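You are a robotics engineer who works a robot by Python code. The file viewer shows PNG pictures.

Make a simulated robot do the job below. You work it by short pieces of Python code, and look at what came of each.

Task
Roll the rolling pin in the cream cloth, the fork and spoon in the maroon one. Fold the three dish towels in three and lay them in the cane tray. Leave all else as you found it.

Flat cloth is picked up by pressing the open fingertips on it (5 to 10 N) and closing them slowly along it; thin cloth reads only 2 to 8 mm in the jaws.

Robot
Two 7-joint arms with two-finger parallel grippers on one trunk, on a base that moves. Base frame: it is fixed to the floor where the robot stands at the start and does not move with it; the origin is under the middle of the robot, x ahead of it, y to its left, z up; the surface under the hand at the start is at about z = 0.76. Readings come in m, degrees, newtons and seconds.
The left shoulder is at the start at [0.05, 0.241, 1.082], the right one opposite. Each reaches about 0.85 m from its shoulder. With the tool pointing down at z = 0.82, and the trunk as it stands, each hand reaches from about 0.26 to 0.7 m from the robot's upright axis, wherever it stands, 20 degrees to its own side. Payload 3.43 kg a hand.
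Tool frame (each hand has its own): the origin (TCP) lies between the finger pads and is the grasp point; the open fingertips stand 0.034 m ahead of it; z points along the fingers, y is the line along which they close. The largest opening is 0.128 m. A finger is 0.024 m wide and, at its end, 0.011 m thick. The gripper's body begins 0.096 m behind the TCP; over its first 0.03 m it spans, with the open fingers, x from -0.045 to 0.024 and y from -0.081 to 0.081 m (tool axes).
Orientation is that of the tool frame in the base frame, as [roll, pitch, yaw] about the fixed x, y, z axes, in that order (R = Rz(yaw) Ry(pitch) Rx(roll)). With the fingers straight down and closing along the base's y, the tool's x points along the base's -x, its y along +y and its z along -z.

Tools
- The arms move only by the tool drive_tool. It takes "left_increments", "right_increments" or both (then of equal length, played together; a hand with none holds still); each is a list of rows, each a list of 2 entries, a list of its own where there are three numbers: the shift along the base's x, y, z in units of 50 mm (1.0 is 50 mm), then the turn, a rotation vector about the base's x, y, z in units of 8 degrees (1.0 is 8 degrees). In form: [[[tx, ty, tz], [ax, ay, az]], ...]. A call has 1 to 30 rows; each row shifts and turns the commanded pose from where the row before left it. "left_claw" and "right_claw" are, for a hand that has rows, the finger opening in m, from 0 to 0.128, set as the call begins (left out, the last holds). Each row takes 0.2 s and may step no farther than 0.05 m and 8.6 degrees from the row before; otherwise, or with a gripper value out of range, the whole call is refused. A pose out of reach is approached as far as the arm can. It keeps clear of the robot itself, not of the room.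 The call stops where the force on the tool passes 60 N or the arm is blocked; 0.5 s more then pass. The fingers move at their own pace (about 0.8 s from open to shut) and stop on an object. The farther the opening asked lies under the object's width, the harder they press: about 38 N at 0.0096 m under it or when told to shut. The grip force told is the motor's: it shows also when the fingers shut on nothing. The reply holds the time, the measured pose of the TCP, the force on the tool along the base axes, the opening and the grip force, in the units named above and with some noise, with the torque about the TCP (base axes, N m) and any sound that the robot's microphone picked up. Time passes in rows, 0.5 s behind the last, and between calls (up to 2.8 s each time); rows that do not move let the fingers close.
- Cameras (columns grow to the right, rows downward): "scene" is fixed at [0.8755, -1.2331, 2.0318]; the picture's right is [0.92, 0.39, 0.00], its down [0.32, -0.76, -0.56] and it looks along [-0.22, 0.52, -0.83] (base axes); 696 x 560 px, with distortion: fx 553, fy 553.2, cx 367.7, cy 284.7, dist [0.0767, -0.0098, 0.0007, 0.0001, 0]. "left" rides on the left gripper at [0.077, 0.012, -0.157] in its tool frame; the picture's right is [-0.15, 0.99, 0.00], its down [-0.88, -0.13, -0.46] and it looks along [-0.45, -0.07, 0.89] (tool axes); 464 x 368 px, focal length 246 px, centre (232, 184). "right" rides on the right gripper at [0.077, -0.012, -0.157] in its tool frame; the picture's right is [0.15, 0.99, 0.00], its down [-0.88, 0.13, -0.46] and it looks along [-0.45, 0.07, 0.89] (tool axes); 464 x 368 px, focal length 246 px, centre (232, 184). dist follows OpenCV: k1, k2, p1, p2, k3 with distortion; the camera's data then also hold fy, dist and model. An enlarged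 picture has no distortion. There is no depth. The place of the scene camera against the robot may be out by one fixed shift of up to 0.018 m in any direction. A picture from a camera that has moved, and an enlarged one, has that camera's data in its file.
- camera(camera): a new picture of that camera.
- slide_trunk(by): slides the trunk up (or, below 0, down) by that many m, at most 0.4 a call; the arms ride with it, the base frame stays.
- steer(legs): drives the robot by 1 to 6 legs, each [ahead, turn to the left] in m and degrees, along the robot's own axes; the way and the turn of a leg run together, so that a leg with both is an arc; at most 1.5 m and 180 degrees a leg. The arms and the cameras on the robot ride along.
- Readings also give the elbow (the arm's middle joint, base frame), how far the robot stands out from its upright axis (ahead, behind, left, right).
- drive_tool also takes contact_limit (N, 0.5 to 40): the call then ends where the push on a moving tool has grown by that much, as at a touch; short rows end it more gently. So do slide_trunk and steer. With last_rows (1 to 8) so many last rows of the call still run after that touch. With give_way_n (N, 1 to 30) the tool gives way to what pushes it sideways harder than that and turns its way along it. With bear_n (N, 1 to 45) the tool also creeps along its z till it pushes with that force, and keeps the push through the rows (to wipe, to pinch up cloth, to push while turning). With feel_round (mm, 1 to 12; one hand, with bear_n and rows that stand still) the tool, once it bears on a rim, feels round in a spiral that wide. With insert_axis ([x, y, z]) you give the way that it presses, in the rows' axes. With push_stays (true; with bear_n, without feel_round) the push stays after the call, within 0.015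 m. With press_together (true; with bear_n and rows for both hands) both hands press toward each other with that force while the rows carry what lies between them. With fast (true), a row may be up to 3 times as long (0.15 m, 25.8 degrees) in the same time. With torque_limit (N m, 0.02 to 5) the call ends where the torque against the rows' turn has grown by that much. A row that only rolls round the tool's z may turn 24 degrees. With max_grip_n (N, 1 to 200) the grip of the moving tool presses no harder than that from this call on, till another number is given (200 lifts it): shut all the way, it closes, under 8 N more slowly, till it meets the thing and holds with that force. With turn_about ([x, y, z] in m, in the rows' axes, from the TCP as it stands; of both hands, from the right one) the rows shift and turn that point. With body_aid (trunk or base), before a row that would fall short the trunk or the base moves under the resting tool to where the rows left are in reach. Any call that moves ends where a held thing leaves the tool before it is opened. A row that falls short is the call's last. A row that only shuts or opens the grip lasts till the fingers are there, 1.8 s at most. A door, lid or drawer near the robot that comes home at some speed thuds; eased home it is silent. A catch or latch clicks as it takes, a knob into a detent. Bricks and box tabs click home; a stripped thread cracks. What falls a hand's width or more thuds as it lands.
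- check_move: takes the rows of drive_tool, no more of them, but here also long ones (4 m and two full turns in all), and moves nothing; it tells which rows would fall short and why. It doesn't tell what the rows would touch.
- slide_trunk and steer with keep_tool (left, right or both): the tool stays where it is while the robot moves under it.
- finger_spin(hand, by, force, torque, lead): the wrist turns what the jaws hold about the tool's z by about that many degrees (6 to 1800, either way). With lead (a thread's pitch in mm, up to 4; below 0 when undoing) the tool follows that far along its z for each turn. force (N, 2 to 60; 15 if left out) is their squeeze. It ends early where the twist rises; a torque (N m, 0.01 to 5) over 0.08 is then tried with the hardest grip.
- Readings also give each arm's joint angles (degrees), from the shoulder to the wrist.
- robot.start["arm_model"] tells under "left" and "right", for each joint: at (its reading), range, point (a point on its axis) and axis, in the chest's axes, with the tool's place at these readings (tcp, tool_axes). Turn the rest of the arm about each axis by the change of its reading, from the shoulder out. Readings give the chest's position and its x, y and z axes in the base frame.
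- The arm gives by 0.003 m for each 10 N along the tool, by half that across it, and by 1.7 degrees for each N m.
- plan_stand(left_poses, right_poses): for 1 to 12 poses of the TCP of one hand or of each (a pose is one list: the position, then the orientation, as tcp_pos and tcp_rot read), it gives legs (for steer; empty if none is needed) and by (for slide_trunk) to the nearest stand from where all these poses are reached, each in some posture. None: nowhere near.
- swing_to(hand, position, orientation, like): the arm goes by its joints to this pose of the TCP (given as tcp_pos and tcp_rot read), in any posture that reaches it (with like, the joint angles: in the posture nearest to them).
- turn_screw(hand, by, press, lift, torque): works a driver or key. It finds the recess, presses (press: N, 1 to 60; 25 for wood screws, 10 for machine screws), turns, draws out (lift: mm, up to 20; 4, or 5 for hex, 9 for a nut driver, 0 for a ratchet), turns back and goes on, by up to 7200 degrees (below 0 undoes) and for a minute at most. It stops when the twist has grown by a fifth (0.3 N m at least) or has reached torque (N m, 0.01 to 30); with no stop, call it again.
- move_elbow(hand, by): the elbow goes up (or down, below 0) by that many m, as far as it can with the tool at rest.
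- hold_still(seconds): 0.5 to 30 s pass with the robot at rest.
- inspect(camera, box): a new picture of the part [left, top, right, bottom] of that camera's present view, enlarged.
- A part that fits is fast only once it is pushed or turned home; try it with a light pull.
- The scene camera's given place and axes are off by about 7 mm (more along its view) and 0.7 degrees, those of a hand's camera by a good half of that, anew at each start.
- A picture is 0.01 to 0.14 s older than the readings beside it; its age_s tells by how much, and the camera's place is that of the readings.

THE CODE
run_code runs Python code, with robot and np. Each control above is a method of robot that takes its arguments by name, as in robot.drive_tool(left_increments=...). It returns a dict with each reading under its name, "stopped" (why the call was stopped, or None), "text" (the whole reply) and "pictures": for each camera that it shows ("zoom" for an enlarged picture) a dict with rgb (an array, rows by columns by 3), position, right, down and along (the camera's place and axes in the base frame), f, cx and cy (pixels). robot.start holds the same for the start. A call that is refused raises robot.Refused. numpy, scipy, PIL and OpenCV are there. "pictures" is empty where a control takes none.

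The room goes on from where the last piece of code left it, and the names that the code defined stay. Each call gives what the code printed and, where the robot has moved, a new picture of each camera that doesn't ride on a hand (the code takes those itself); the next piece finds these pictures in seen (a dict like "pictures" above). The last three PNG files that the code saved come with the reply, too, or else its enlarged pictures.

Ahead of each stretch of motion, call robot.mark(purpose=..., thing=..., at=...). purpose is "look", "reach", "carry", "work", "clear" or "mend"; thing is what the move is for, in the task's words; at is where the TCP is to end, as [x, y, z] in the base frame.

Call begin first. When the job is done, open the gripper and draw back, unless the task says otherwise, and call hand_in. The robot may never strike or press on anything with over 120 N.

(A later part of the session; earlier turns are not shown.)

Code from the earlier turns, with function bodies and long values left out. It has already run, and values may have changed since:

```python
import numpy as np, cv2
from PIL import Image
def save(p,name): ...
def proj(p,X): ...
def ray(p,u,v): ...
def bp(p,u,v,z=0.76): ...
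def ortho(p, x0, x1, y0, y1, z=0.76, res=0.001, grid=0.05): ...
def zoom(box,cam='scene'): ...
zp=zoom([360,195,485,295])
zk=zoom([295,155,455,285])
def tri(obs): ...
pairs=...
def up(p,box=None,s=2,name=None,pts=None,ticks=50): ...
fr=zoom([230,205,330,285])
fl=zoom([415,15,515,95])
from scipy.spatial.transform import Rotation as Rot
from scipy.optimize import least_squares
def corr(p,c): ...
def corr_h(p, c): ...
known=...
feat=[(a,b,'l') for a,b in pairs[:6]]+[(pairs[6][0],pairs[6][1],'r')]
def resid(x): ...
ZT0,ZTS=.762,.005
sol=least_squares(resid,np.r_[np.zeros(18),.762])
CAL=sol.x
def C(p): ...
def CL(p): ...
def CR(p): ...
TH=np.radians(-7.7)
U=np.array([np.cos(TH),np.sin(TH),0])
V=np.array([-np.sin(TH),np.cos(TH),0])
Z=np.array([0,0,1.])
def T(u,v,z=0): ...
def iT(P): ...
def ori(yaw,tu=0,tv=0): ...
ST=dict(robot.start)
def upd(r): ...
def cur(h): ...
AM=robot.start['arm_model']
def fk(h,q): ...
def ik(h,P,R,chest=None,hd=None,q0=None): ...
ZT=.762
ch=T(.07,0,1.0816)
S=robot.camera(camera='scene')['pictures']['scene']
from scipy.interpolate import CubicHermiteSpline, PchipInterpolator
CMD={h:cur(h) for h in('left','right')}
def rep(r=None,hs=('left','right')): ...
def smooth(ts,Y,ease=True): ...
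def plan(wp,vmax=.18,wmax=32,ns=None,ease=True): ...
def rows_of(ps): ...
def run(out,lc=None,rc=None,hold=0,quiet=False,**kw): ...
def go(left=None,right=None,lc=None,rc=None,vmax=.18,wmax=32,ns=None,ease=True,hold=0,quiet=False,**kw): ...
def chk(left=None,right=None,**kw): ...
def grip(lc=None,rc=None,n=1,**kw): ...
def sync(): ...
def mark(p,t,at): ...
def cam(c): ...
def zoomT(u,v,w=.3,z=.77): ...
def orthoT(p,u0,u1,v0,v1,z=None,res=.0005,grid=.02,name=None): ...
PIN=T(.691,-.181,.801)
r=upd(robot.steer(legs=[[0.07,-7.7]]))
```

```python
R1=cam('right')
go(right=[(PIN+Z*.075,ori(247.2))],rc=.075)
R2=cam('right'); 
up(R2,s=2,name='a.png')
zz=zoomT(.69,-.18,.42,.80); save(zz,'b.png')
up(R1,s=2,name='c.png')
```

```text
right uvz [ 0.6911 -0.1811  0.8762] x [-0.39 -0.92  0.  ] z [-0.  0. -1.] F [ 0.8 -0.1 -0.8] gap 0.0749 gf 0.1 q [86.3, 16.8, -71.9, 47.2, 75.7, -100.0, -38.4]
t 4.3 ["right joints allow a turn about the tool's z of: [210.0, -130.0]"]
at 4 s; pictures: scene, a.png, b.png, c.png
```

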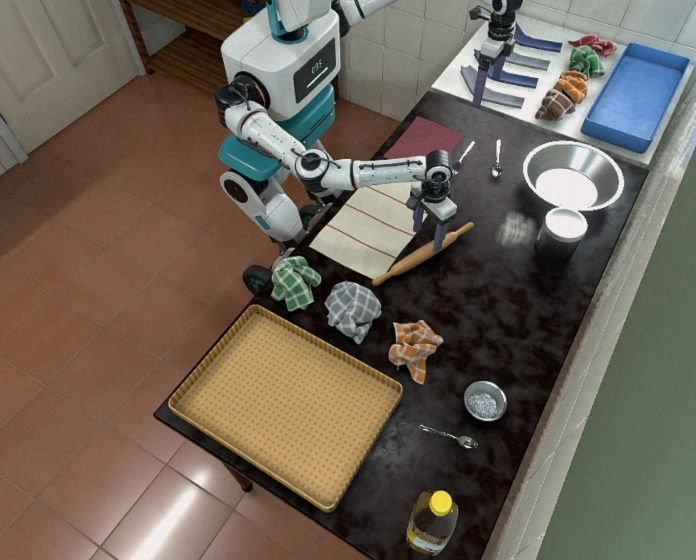

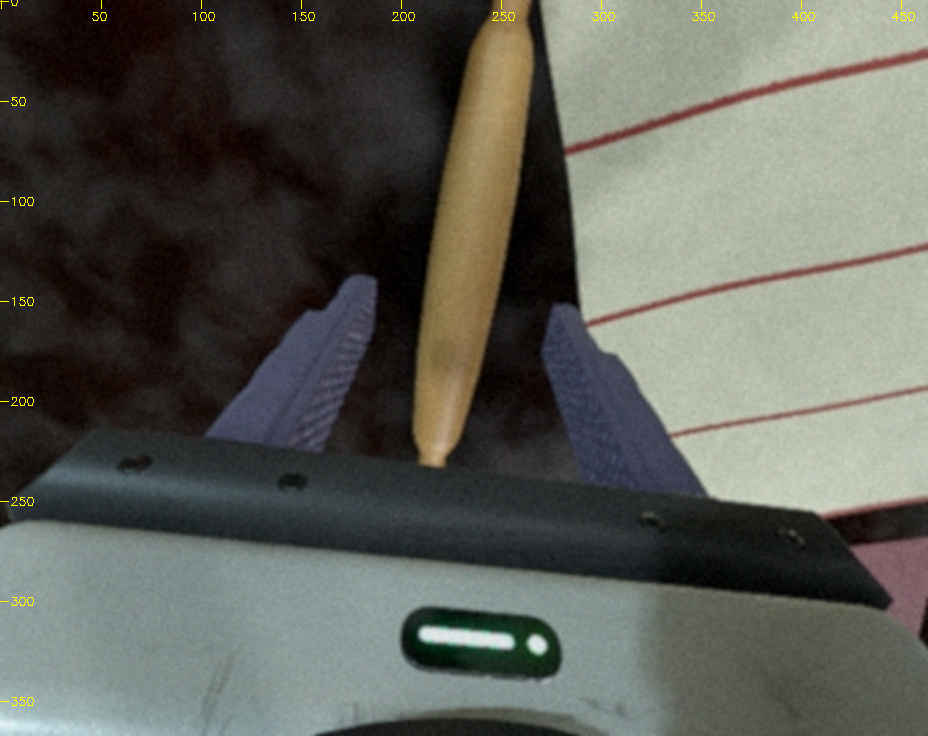

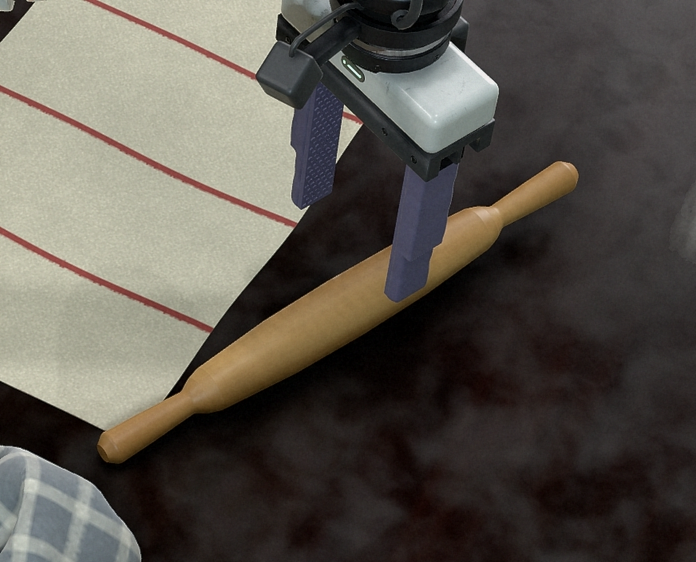

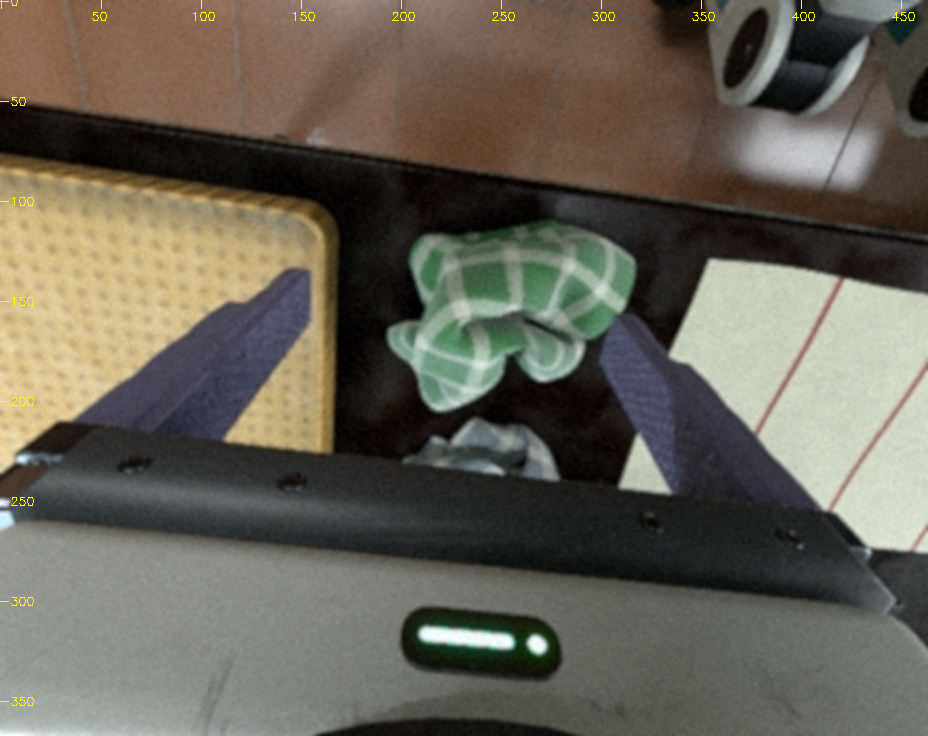

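```python
def tipbox(h,gap=None,pose=None):
    P,R=cur(h) if pose is None else pose; g=ST[h+'_finger_gap'] if gap is None else gap; M=R.as_matrix()
    return [[P+M@np.array([dx,s*(g/2+dy),.034]) for dx,dy in((-.012,0),(.012,0),(.012,.011),(-.012,.011))] for s in(-1,1)]
def draw_tips(p,h,name,s=1,**kw):
    im=cv2.resize(p['rgb'],None,fx=s,fy=s,interpolation=cv2.INTER_CUBIC)
    for b in tipbox(h,**kw): cv2.polylines(im,[np.int32(np.round((proj(p,np.array(b))+.5)*s-.5))],True,(255,0,0),1)
    Image.fromarray(im).save(name)
feat+=[((zz,213,331),(R2,282,76),'r'),((zz,296,226),(R2,293,162),'r'),((zk,62,394),(R1,353,128),'r'),((zk,139,299),(R1,420,138),'r')]
for a,b,h in feat[-4:]: print(tri([(C(a[0]),)+a[1:],(CR(b[0]),)+b[1:]]))
print([iT(bp(CR(R2),u,v,.781)) for u,v in[(254,11),(216,229)]],[iT(bp(C(zz),u,v,.781)) for u,v in[(190,402),(500,216)]])
z4=zoomT(.69,-.18,.2,.85)
draw_tips(C(z4),'right','a.png',2); draw_tips(CR(R2),'right','b.png',2)
```

```text
(array([ 0.5872, -0.3055,  0.7557]), array([0.0005, 0.0005]))
(array([ 0.6037, -0.208 ,  0.757 ]), array([0.0005, 0.0005]))
(array([ 0.3379, -0.3734,  0.7594]), array([0.0023, 0.0023]))
(array([ 0.3497, -0.2771,  0.7598]), array([0.0023, 0.0023]))
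[array([ 0.6428, -0.2829,  0.781 ]), array([ 0.738 , -0.0692,  0.781 ])] [array([ 0.6449, -0.2945,  0.781 ]), array([ 0.7388, -0.0698,  0.781 ])]
at 4 s; pictures: a.png, b.png
```

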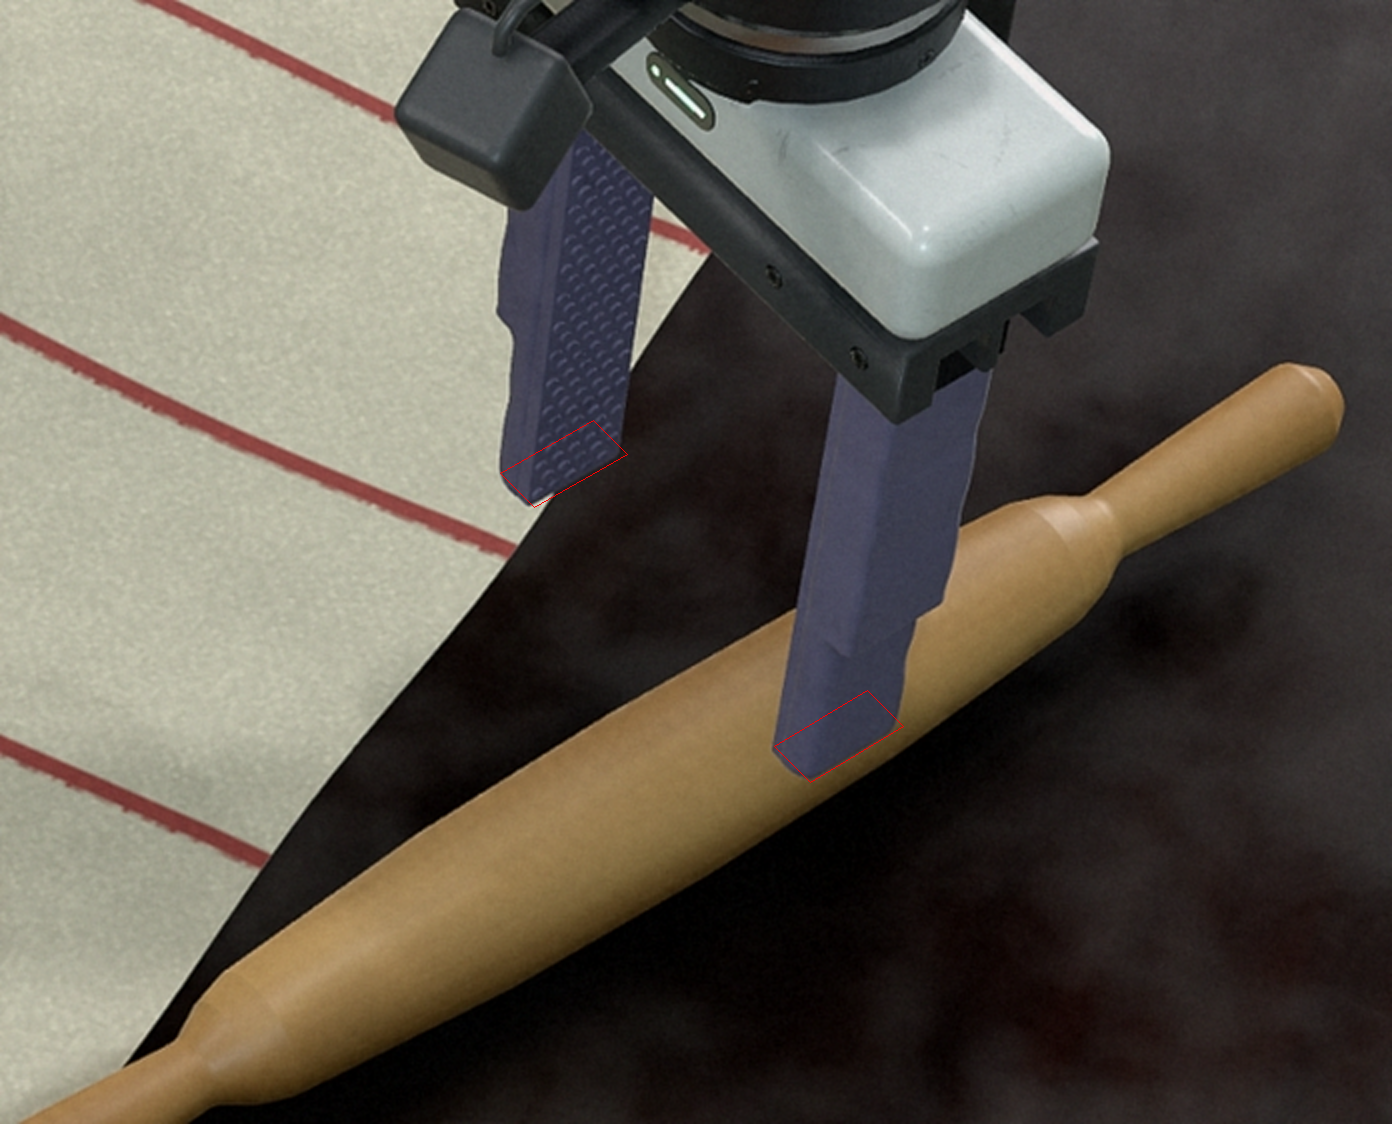

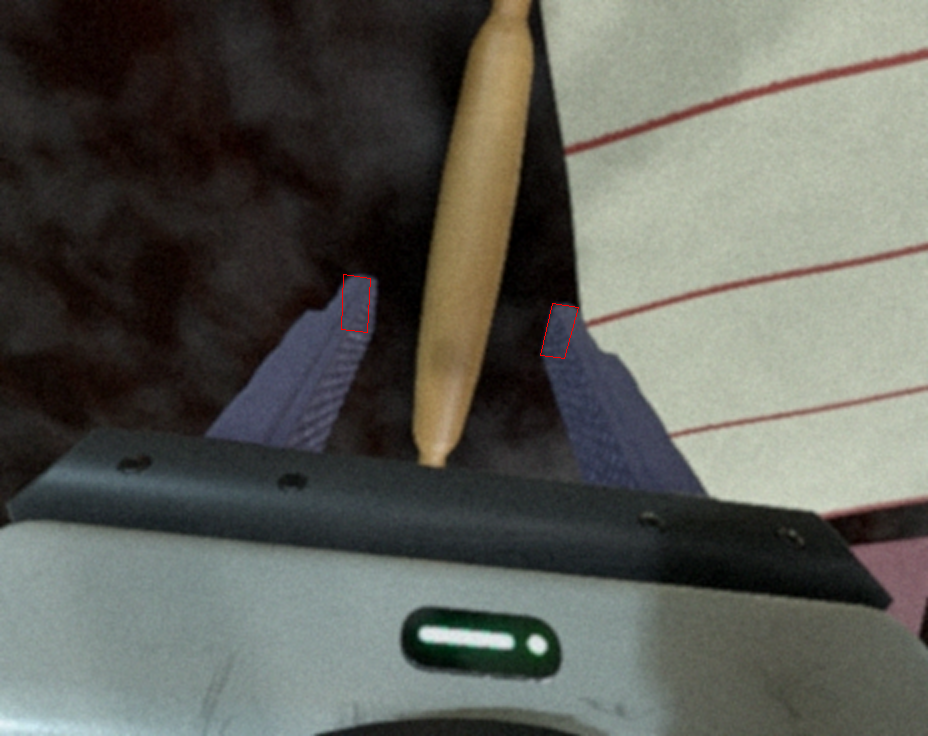

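```python
ZT=.760
go(right=[(T(.691,-.179,.799),None)],vmax=.10)
grip(rc=.0,max_grip_n=30)
```

```text
right uvz [ 0.6909 -0.1795  0.7986] x [-0.39 -0.92  0.  ] z [-0.  0. -1.] F [-0.6  1.3  1.8] gap 0.0749 gf 0.1 q [79.3, 16.7, -74.5, 46.9, 74.1, -91.9, -38.5]
t 5.4 ["right joints allow a turn about the tool's z of: [210.0, -130.0]"]
right uvz [ 0.6908 -0.1796  0.7987] x [-0.39 -0.92  0.  ] z [-0.  0. -1.] F [-1.4  1.3  1.2] gap 0.0378 gf 28.8 q [79.3, 16.8, -74.5, 46.9, 74.1, -91.9, -38.5]
t 7.0 ["right joints allow a turn about the tool's z of: [210.0, -130.0]"]
at 7 s; pictures: scene
```

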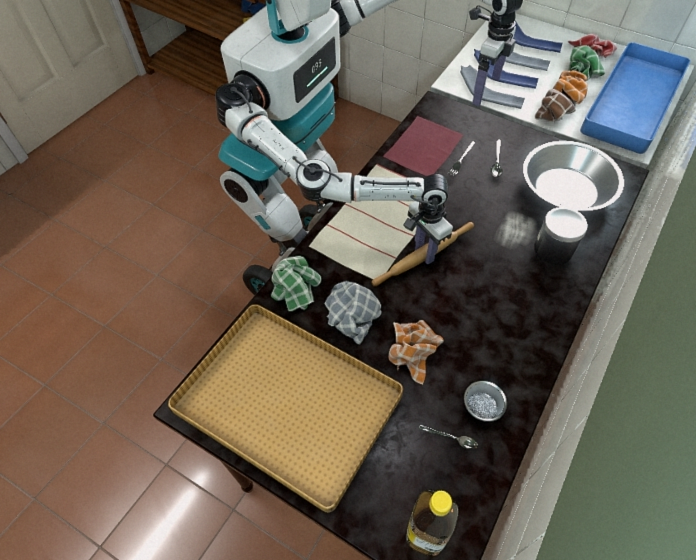

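```python
PL=T(.530,-.124,.8005)
mark('carry','rolling pin',PL)
go(right=[(T(.68,-.175,.84),ori(249)),(T(.54,-.126,.835),ori(269)),(PL+Z*.003,ori(270))],vmax=.14)
r=upd(robot.hold_still(seconds=.5)); rep(r,['right'])
zz=zoomT(.50,-.125,.5,.78); save(zz,'a.png')
orthoT(C(zz),.34,.68,-.38,.14,z=.78,name='b.png')
```

```text
right uvz [ 0.5305 -0.1243  0.8036] x [ 0. -1.  0.] z [-0. -0. -1.] F [-0.5  0.2 -1. ] gap 0.0378 gf 28.4 q [72.5, 31.9, -74.9, 98.6, 76.2, -97.9, -26.2]
t 9.2 ["right joints allow a turn about the tool's z of: [200.0, -140.0]"]
right uvz [ 0.5305 -0.124   0.8036] x [ 0. -1.  0.] z [-0. -0. -1.] F [-0.4  0.1 -1.2] gap 0.0378 gf 28.6 q [72.6, 31.8, -74.9, 98.6, 76.2, -97.9, -26.2]
t 9.7 []
at 10 s; pictures: scene, a.png, b.png
```

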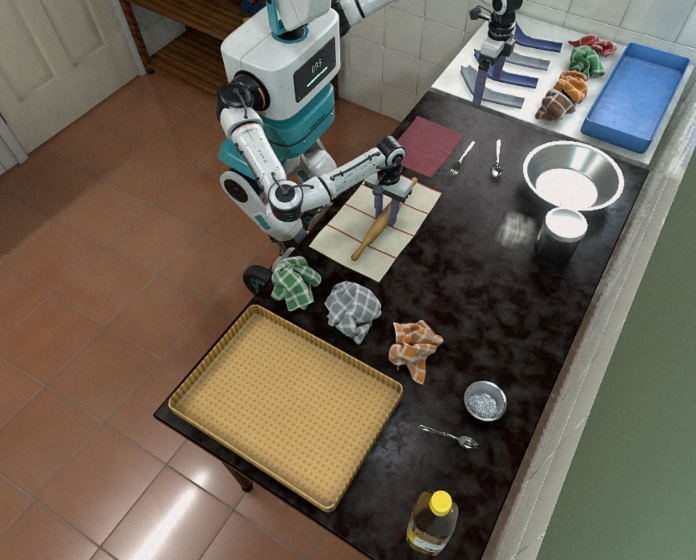

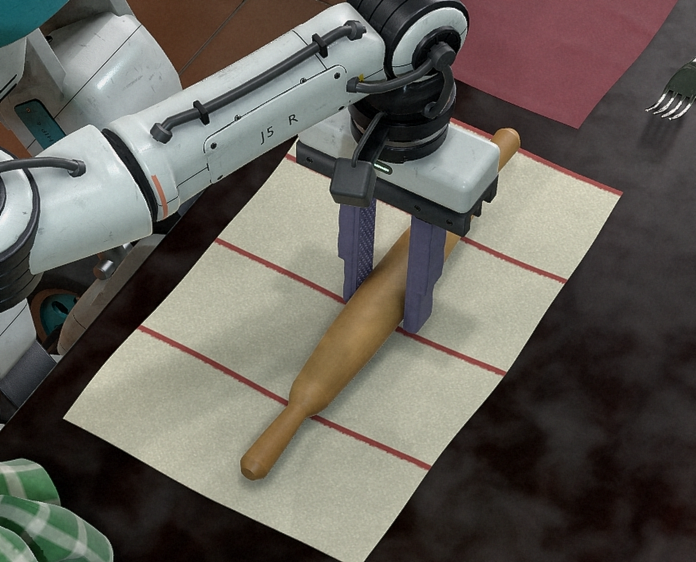

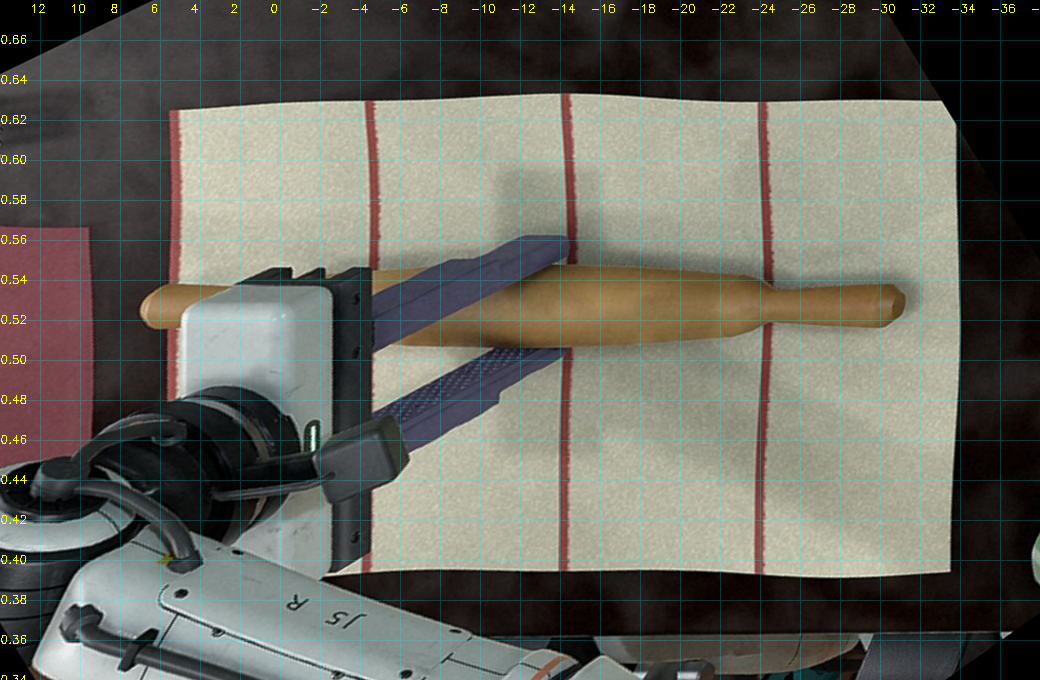

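```python
go(right=[(PL,None)],quiet=True)
mark('clear','rolling pin',PL+Z*.05)
grip(rc=.056,quiet=True)
HL,HR=T(.416,-.015,.806),T(.416,-.235,.806)
mark('reach','cream cloth',HR)
go(right=[(T(.528,-.126,.852),None),(T(.45,-.21,.85),None),(HR+Z*.008,None)],left=[(T(.58,.25,.98),ori(160)),(T(.45,.05,.87),ori(105)),(HL+Z*.008,ori(90))],lc=.04,wmax=40)
zz=zoomT(.50,-.125,.55,.78); save(zz,'a.png')
orthoT(C(zz),.34,.68,-.38,.14,z=.76,name='b.png')
up(cam('left'),name='c.png');
```

```text
left uvz [ 0.4155 -0.0153  0.814 ] x [0. 1. 0.] z [ 0. -0. -1.] F [ 0.9  1.  -0.3] gap 0.0392 gf 0.1 q [103.0, 7.7, -108.0, 106.6, 98.2, -71.1, 5.3]
right uvz [ 0.4155 -0.2357  0.8137] x [ 0. -1. -0.] z [-0.  0. -1.] F [-0.6  0.6  0.8] gap 0.0558 gf 0.1 q [66.5, 61.7, -70.3, 129.3, 80.8, -95.8, -24.7]
t 14.5 ["left joints allow a turn about the tool's z of: [170.0, -170.0]", "right joints allow a turn about the tool's z of: [200.0, -140.0]"]
at 14 s; pictures: scene, a.png, b.png, c.png
```

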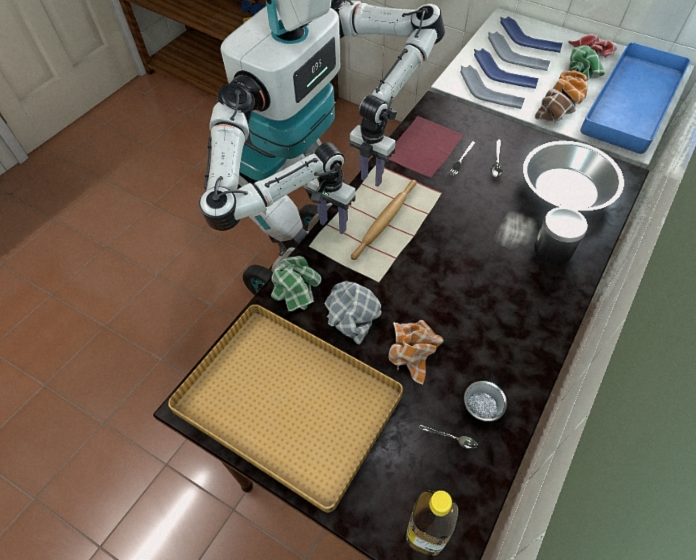

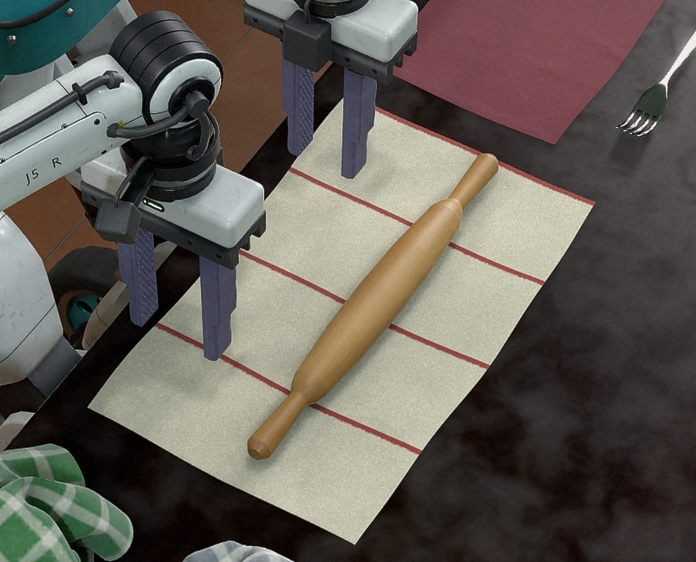

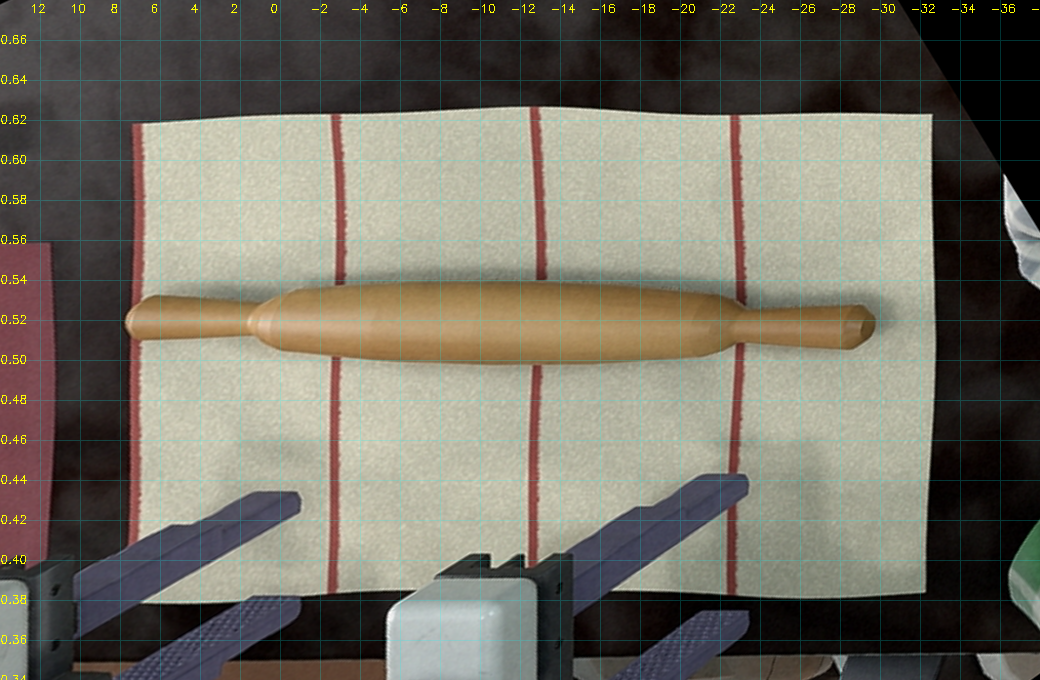

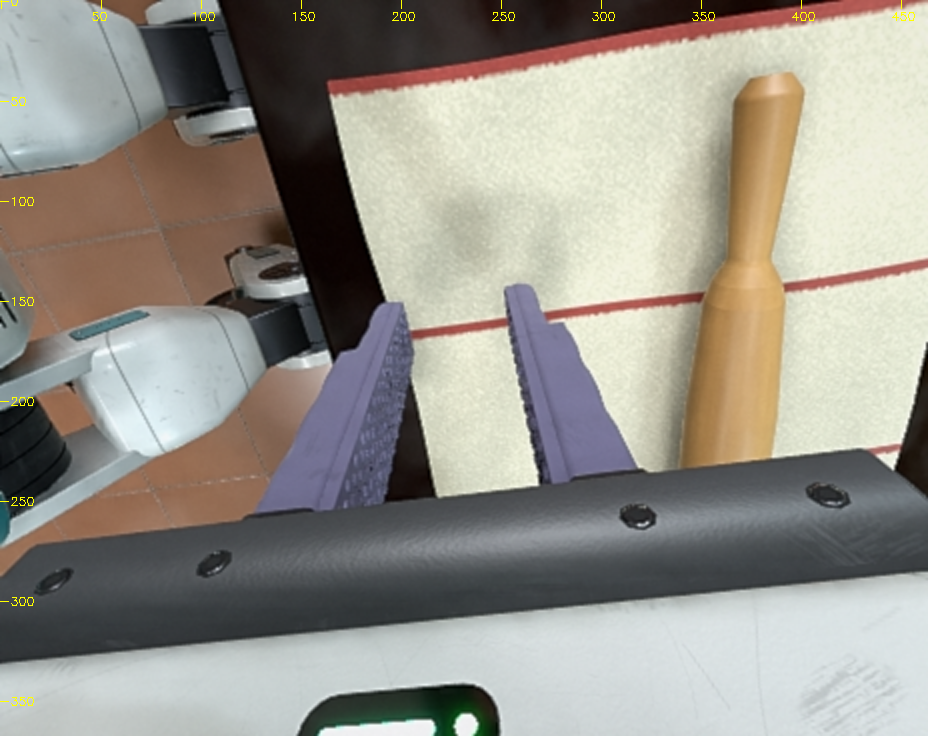

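```python
go(left=[(T(.413,-.015,.798),None)],right=[(T(.413,-.235,.798),None)],rc=.04,vmax=.04,quiet=True)
rep()
r=grip(lc=.04,rc=.04,n=4,bear_n=7)
```

```text
left uvz [ 0.413  -0.015   0.7981] x [0. 1. 0.] z [ 0. -0. -1.] F [0.4 0.5 0.3] gap 0.0392 gf 0.1 q [101.3, 7.3, -109.3, 106.8, 96.1, -69.8, 6.3]
right uvz [ 0.4129 -0.2355  0.7978] x [ 0. -1. -0.] z [-0.  0. -1.] F [ 0.2 -1.1  0.4] gap 0.0396 gf 0.1 q [64.5, 61.8, -71.5, 129.3, 78.4, -94.1, -24.8]
left uvz [ 0.4133 -0.0152  0.7952] x [ 0.  1. -0.] z [-0. -0. -1.] F [0.3 2.  8.2] gap 0.0396 gf 0.1 q [100.9, 7.2, -109.5, 106.4, 95.8, -69.7, 6.1]
right uvz [ 0.413  -0.2355  0.7952] x [ 0. -1. -0.] z [-0.  0. -1.] F [-1.9 -0.8  7.9] gap 0.0396 gf 0.4 q [64.1, 61.8, -71.7, 129.1, 77.9, -93.7, -25.0]
t 16.6 ["left joints allow a turn about the tool's z of: [170.0, -180.0]", "right joints allow a turn about the tool's z of: [200.0, -140.0]"]
at 17 s; pictures: scene
```

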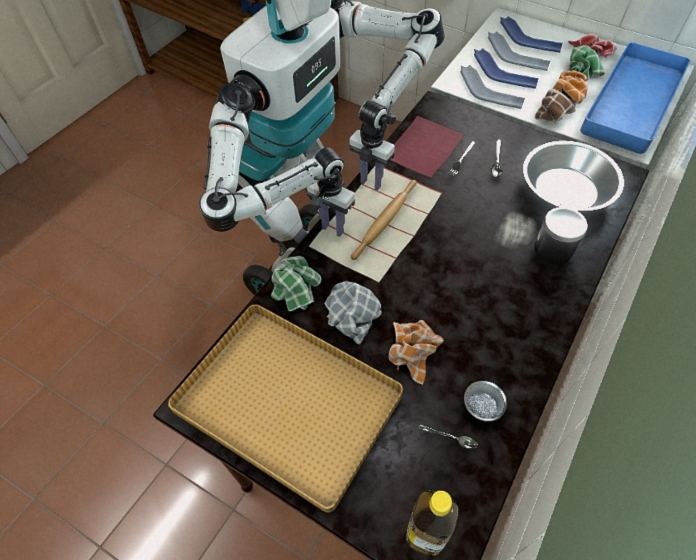

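```python
r=go(left=[(CMD['left'][0]+U*.016,None)],right=[(CMD['right'][0]+U*.016,None)],ns=[5],ease=False,hold=2,lc=0,rc=0,bear_n=7,max_grip_n=30)
zz=zoomT(.47,-.125,.5,.78); save(zz,'a.png')
up(cam('left'),name='b.png'); up(cam('right'),name='c.png');
```

```text
left uvz [ 0.4283 -0.0153  0.7953] x [ 0.  1. -0.] z [-0. -0. -1.] F [0.5 0.5 6.3] gap 0.0018 gf 38.3 q [100.2, 7.6, -109.2, 103.5, 96.4, -70.2, 2.7]
right uvz [ 0.4286 -0.2353  0.7954] x [ 0.01 -1.   -0.  ] z [-0.  0. -1.] F [-3.3  0.2  8.7] gap 0.0018 gf 37.9 q [64.6, 60.2, -71.4, 125.7, 78.1, -94.0, -27.1]
t 18.3 ["left joints allow a turn about the tool's z of: [170.0, -170.0]", "right joints allow a turn about the tool's z of: [200.0, -140.0]"]
at 18 s; pictures: scene, a.png, b.png, c.png
```

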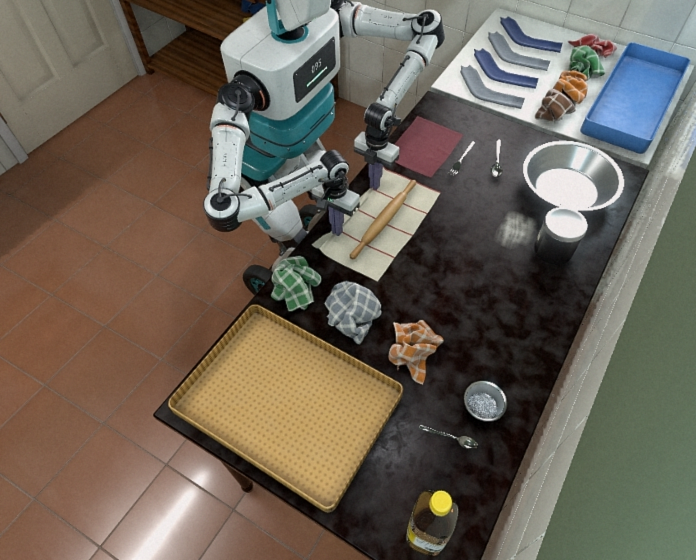

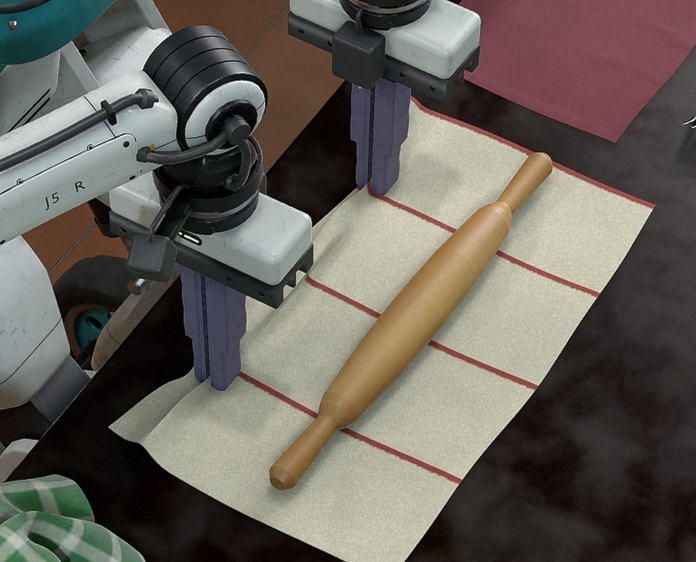

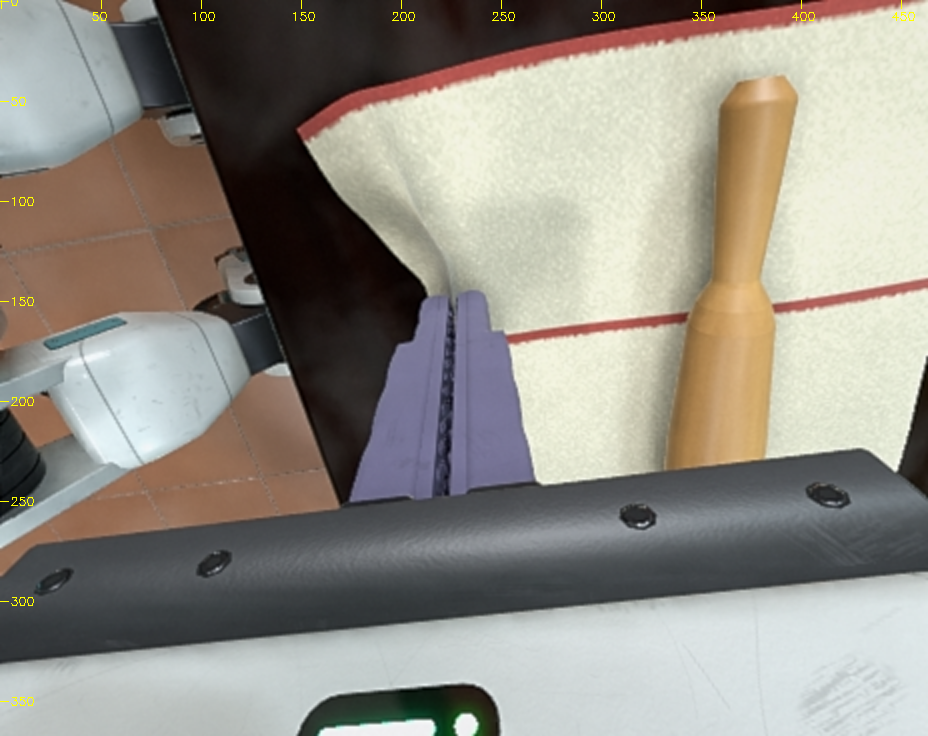

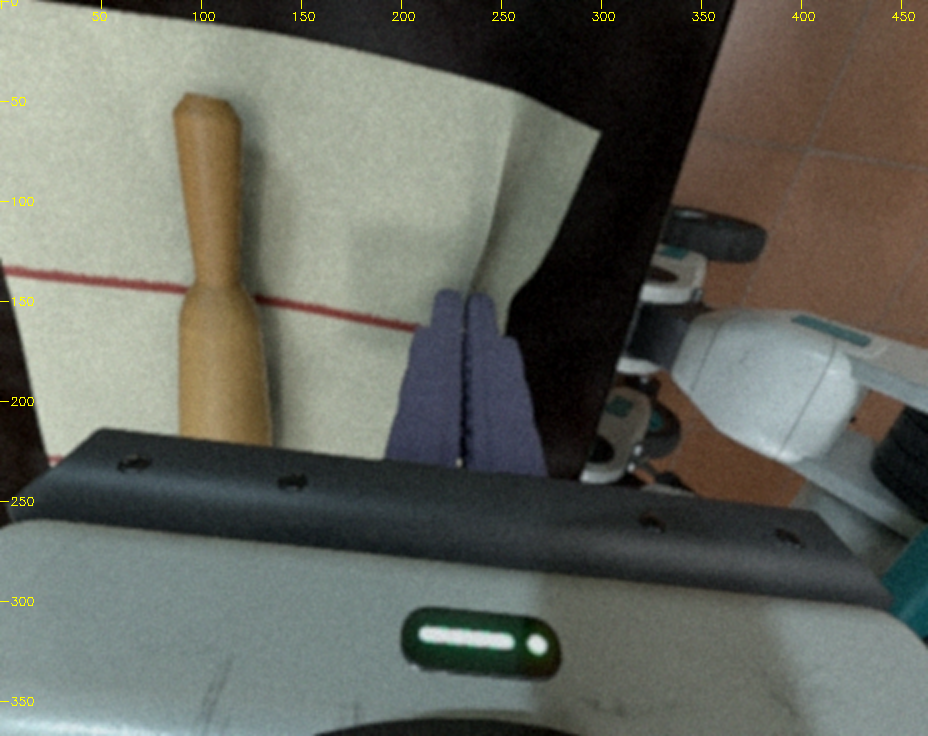

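```python
pe=[iT(bp(C(zz),u,v,.7815)) for u,v in[(281,478),(542,161)]]; print(pe)
uc=(pe[0][0]+pe[1][0])/2; zc_=.7815
def tip(u,v,z,R): return T(u,v,z)-R.as_matrix()[:,2]*.034
pts=[(-.076,.022,0),(-.025,.054,-4),(.014,.044,-10),(.032,.014,-16)]
WL=[(tip(uc+a,-.015,zc_+b,ori(90,t)),ori(90,t)) for a,b,t in pts]
WR=[(tip(uc+a,-.235,zc_+b,ori(270,t)),ori(270,t)) for a,b,t in pts]
chk(left=WL,right=WR,vmax=.07)
print(ik('left',*WL[-1]),ik('right',*WR[-1]))
```

```text
[array([ 0.5216, -0.3023,  0.7815]), array([0.5299, 0.049 , 0.7815])]
14 rows: every row is in reach
(array([  91.,   -5., -100.,   46.,  111.,  -94.,  -40.]), np.float64(0.0), np.float64(0.0)) (array([  76.,   35.,  -72.,   73.,   86., -109.,  -52.]), np.float64(0.0), np.float64(0.0))
at 18 s; pictures: scene
```

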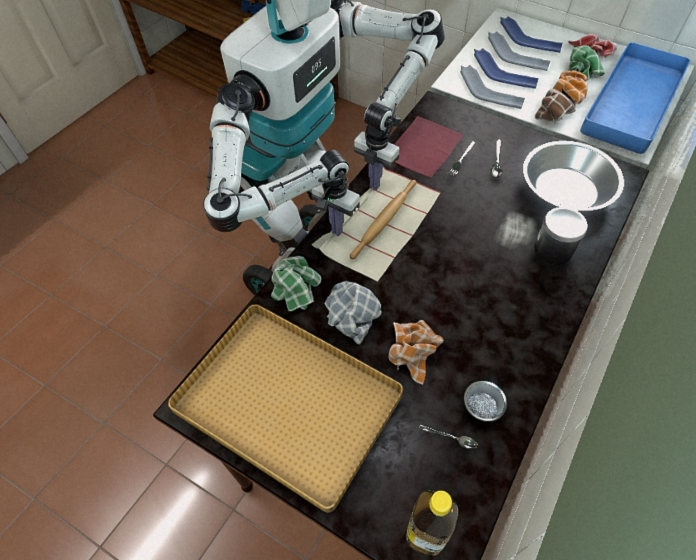

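```python
mark('work','cream cloth',WR[-1][0])
go(left=WL,right=WR,vmax=.07)
zz=zoomT(.53,-.125,.5,.78); save(zz,'a.png')
up(cam('left'),name='b.png'); up(cam('right'),name='c.png');
```

```text
left uvz [ 0.5682 -0.0152  0.8255] x [0. 1. 0.] z [-0.27  0.   -0.96] F [ 0.5  0.6 -1.6] gap 0.0018 gf 38.1 q [92.1, -5.2, -102.6, 45.7, 112.6, -92.8, -40.7]
right uvz [ 0.5672 -0.2355  0.8237] x [-0. -1.  0.] z [-0.27  0.   -0.96] F [ 0.1 -1.2  0.2] gap 0.0018 gf 37.8 q [80.3, 35.8, -79.3, 73.7, 90.9, -104.9, -51.3]
t 21.6 ["left joints allow a turn about the tool's z of: [130.0, -220.0]", "right joints allow a turn about the tool's z of: [220.0, -120.0]"]
at 22 s; pictures: scene, a.png, b.png, c.png
```

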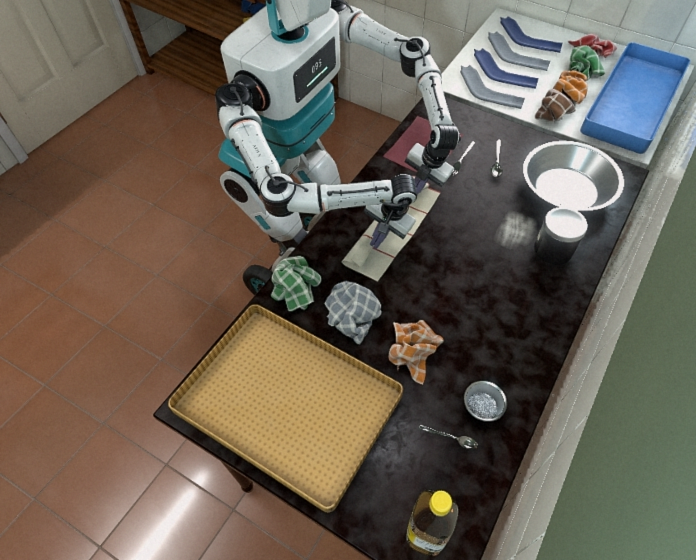

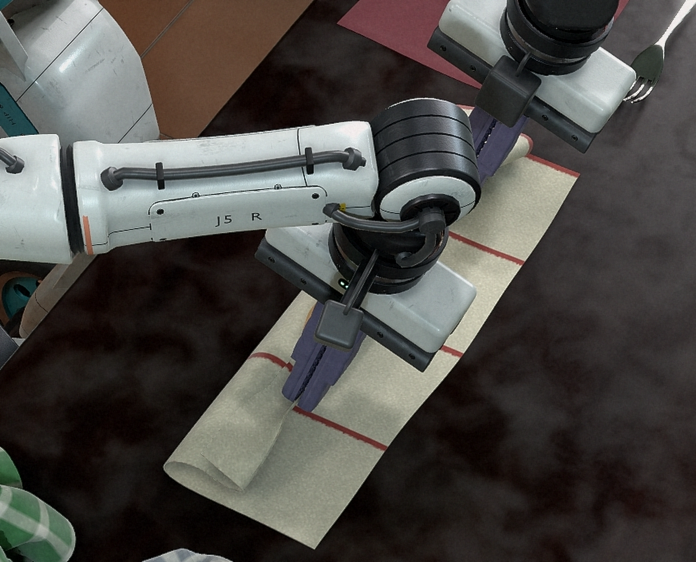

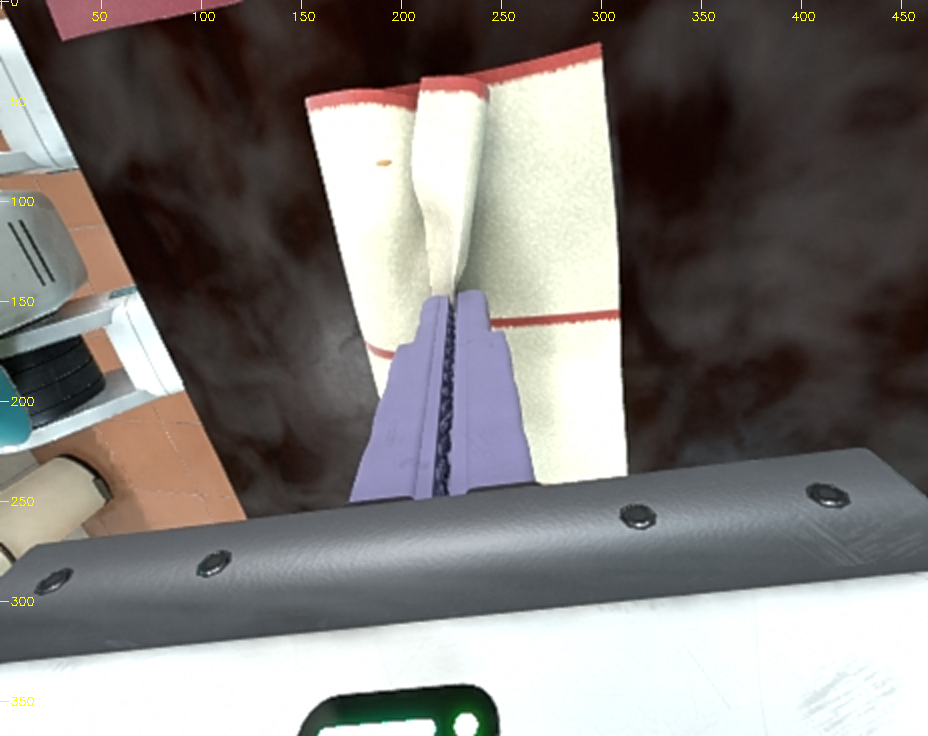

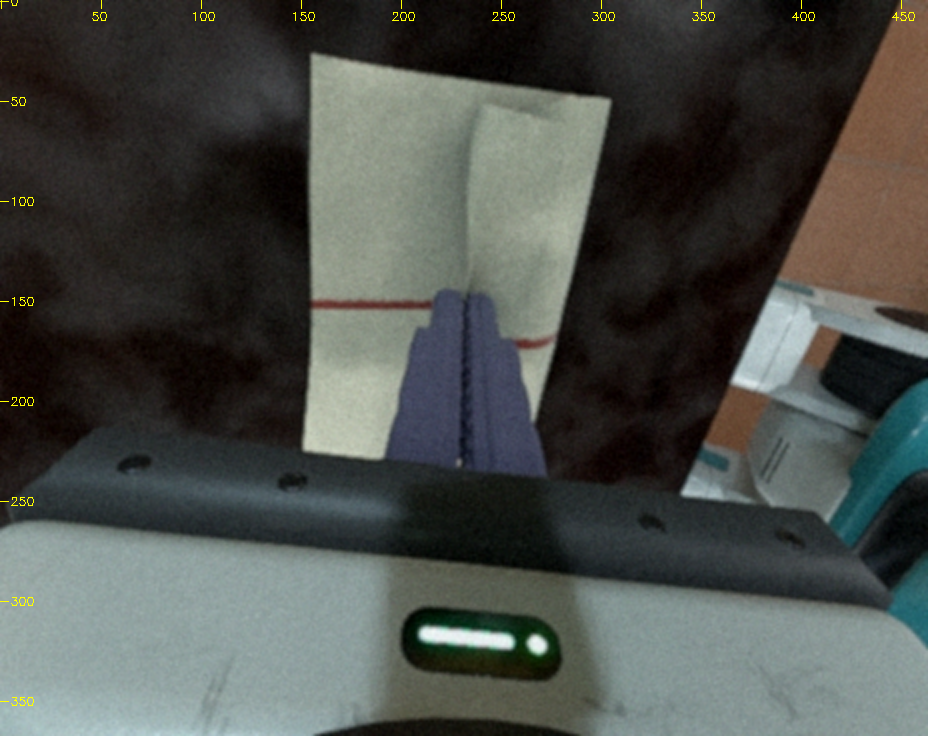

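```python
mark('clear','cream cloth',tip(uc+.05,-.235,.825,ori(270,-5)))
pts=[(.037,.013,-16),(.052,.011,-12),(.066,.014,-6),(.05,.045,0)]
WL=[(tip(uc+a,-.015,zc_+b,ori(90,t)),ori(90,t)) for a,b,t in pts]
WR=[(tip(uc+a,-.235,zc_+b,ori(270,t)),ori(270,t)) for a,b,t in pts]
go(left=WL,right=WR,ns=[3,2,2,3],lc=.026,rc=.026)
zz=zoomT(.55,-.125,.46,.78); save(zz,'a.png')
up(cam('left'),name='b.png'); up(cam('right'),name='c.png');
```

```text
left uvz [ 0.5761 -0.0152  0.8579] x [-0.  1.  0.] z [ 0.  0. -1.] F [ 0.9  0.3 -0.9] gap 0.0259 gf 0.0 q [100.7, 2.6, -104.4, 68.5, 105.2, -81.2, -26.5]
right uvz [ 0.576  -0.2352  0.8569] x [-0. -1. -0.] z [ 0.  0. -1.] F [ 1.8  0.1 -0.9] gap 0.0256 gf 0.1 q [81.8, 44.0, -76.2, 91.1, 84.3, -97.9, -43.8]
t 24.6 ["left joints allow a turn about the tool's z of: [140.0, -220.0]", "right joints allow a turn about the tool's z of: [210.0, -120.0]"]
at 25 s; pictures: scene, a.png, b.png, c.png
```

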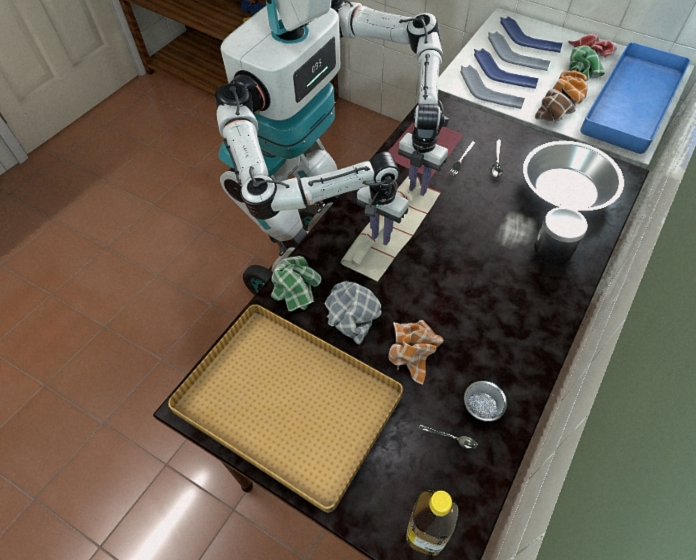

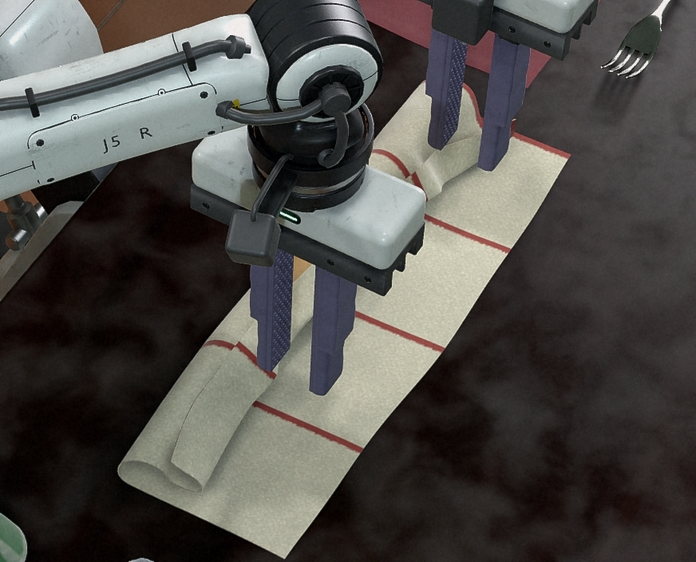

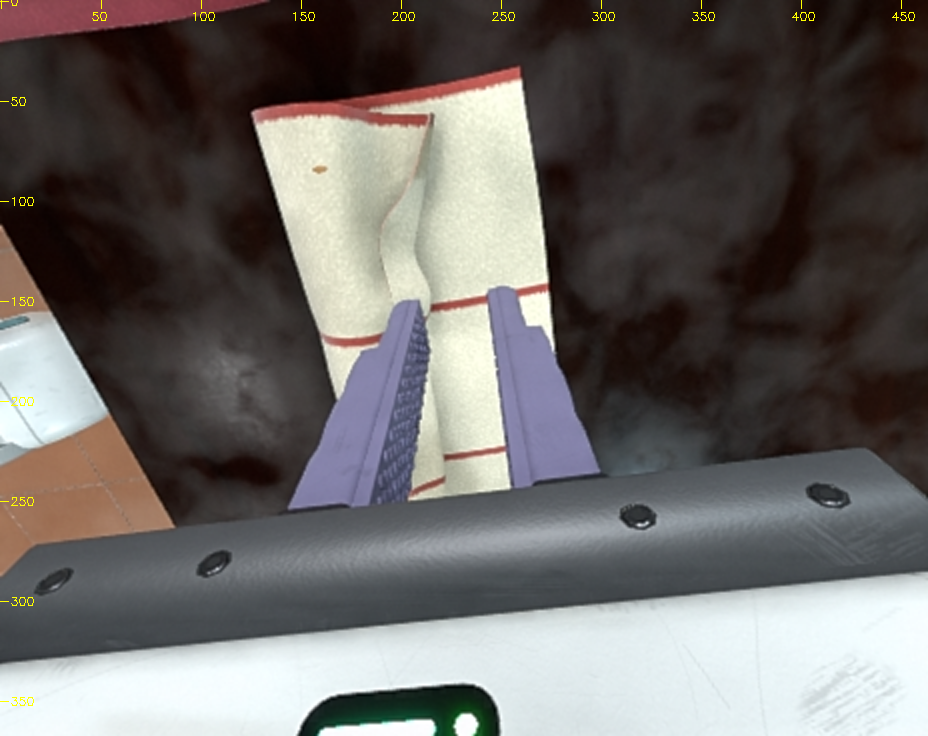

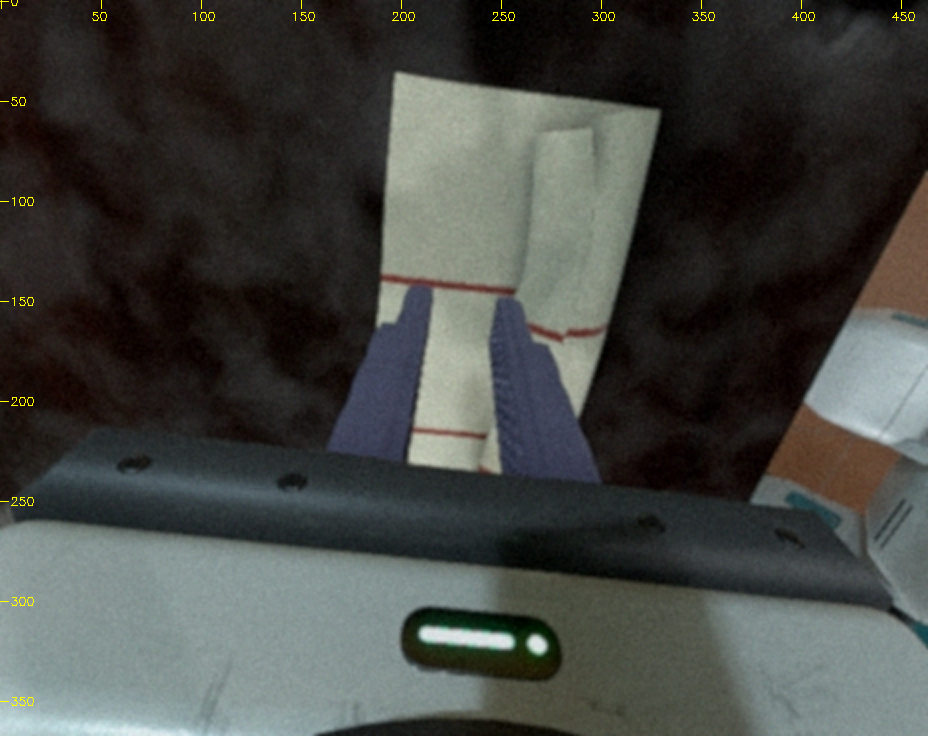

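```python
a=zoomT(.54,-.24,.25,.78); save(a,'a.png')
b=zoomT(.54,-.04,.25,.78); save(b,'b.png')
orthoT(C(zz),.44,.68,-.38,.14,z=.76,name='c.png');
```

```text
at 25 s; pictures: a.png, b.png, c.png
```

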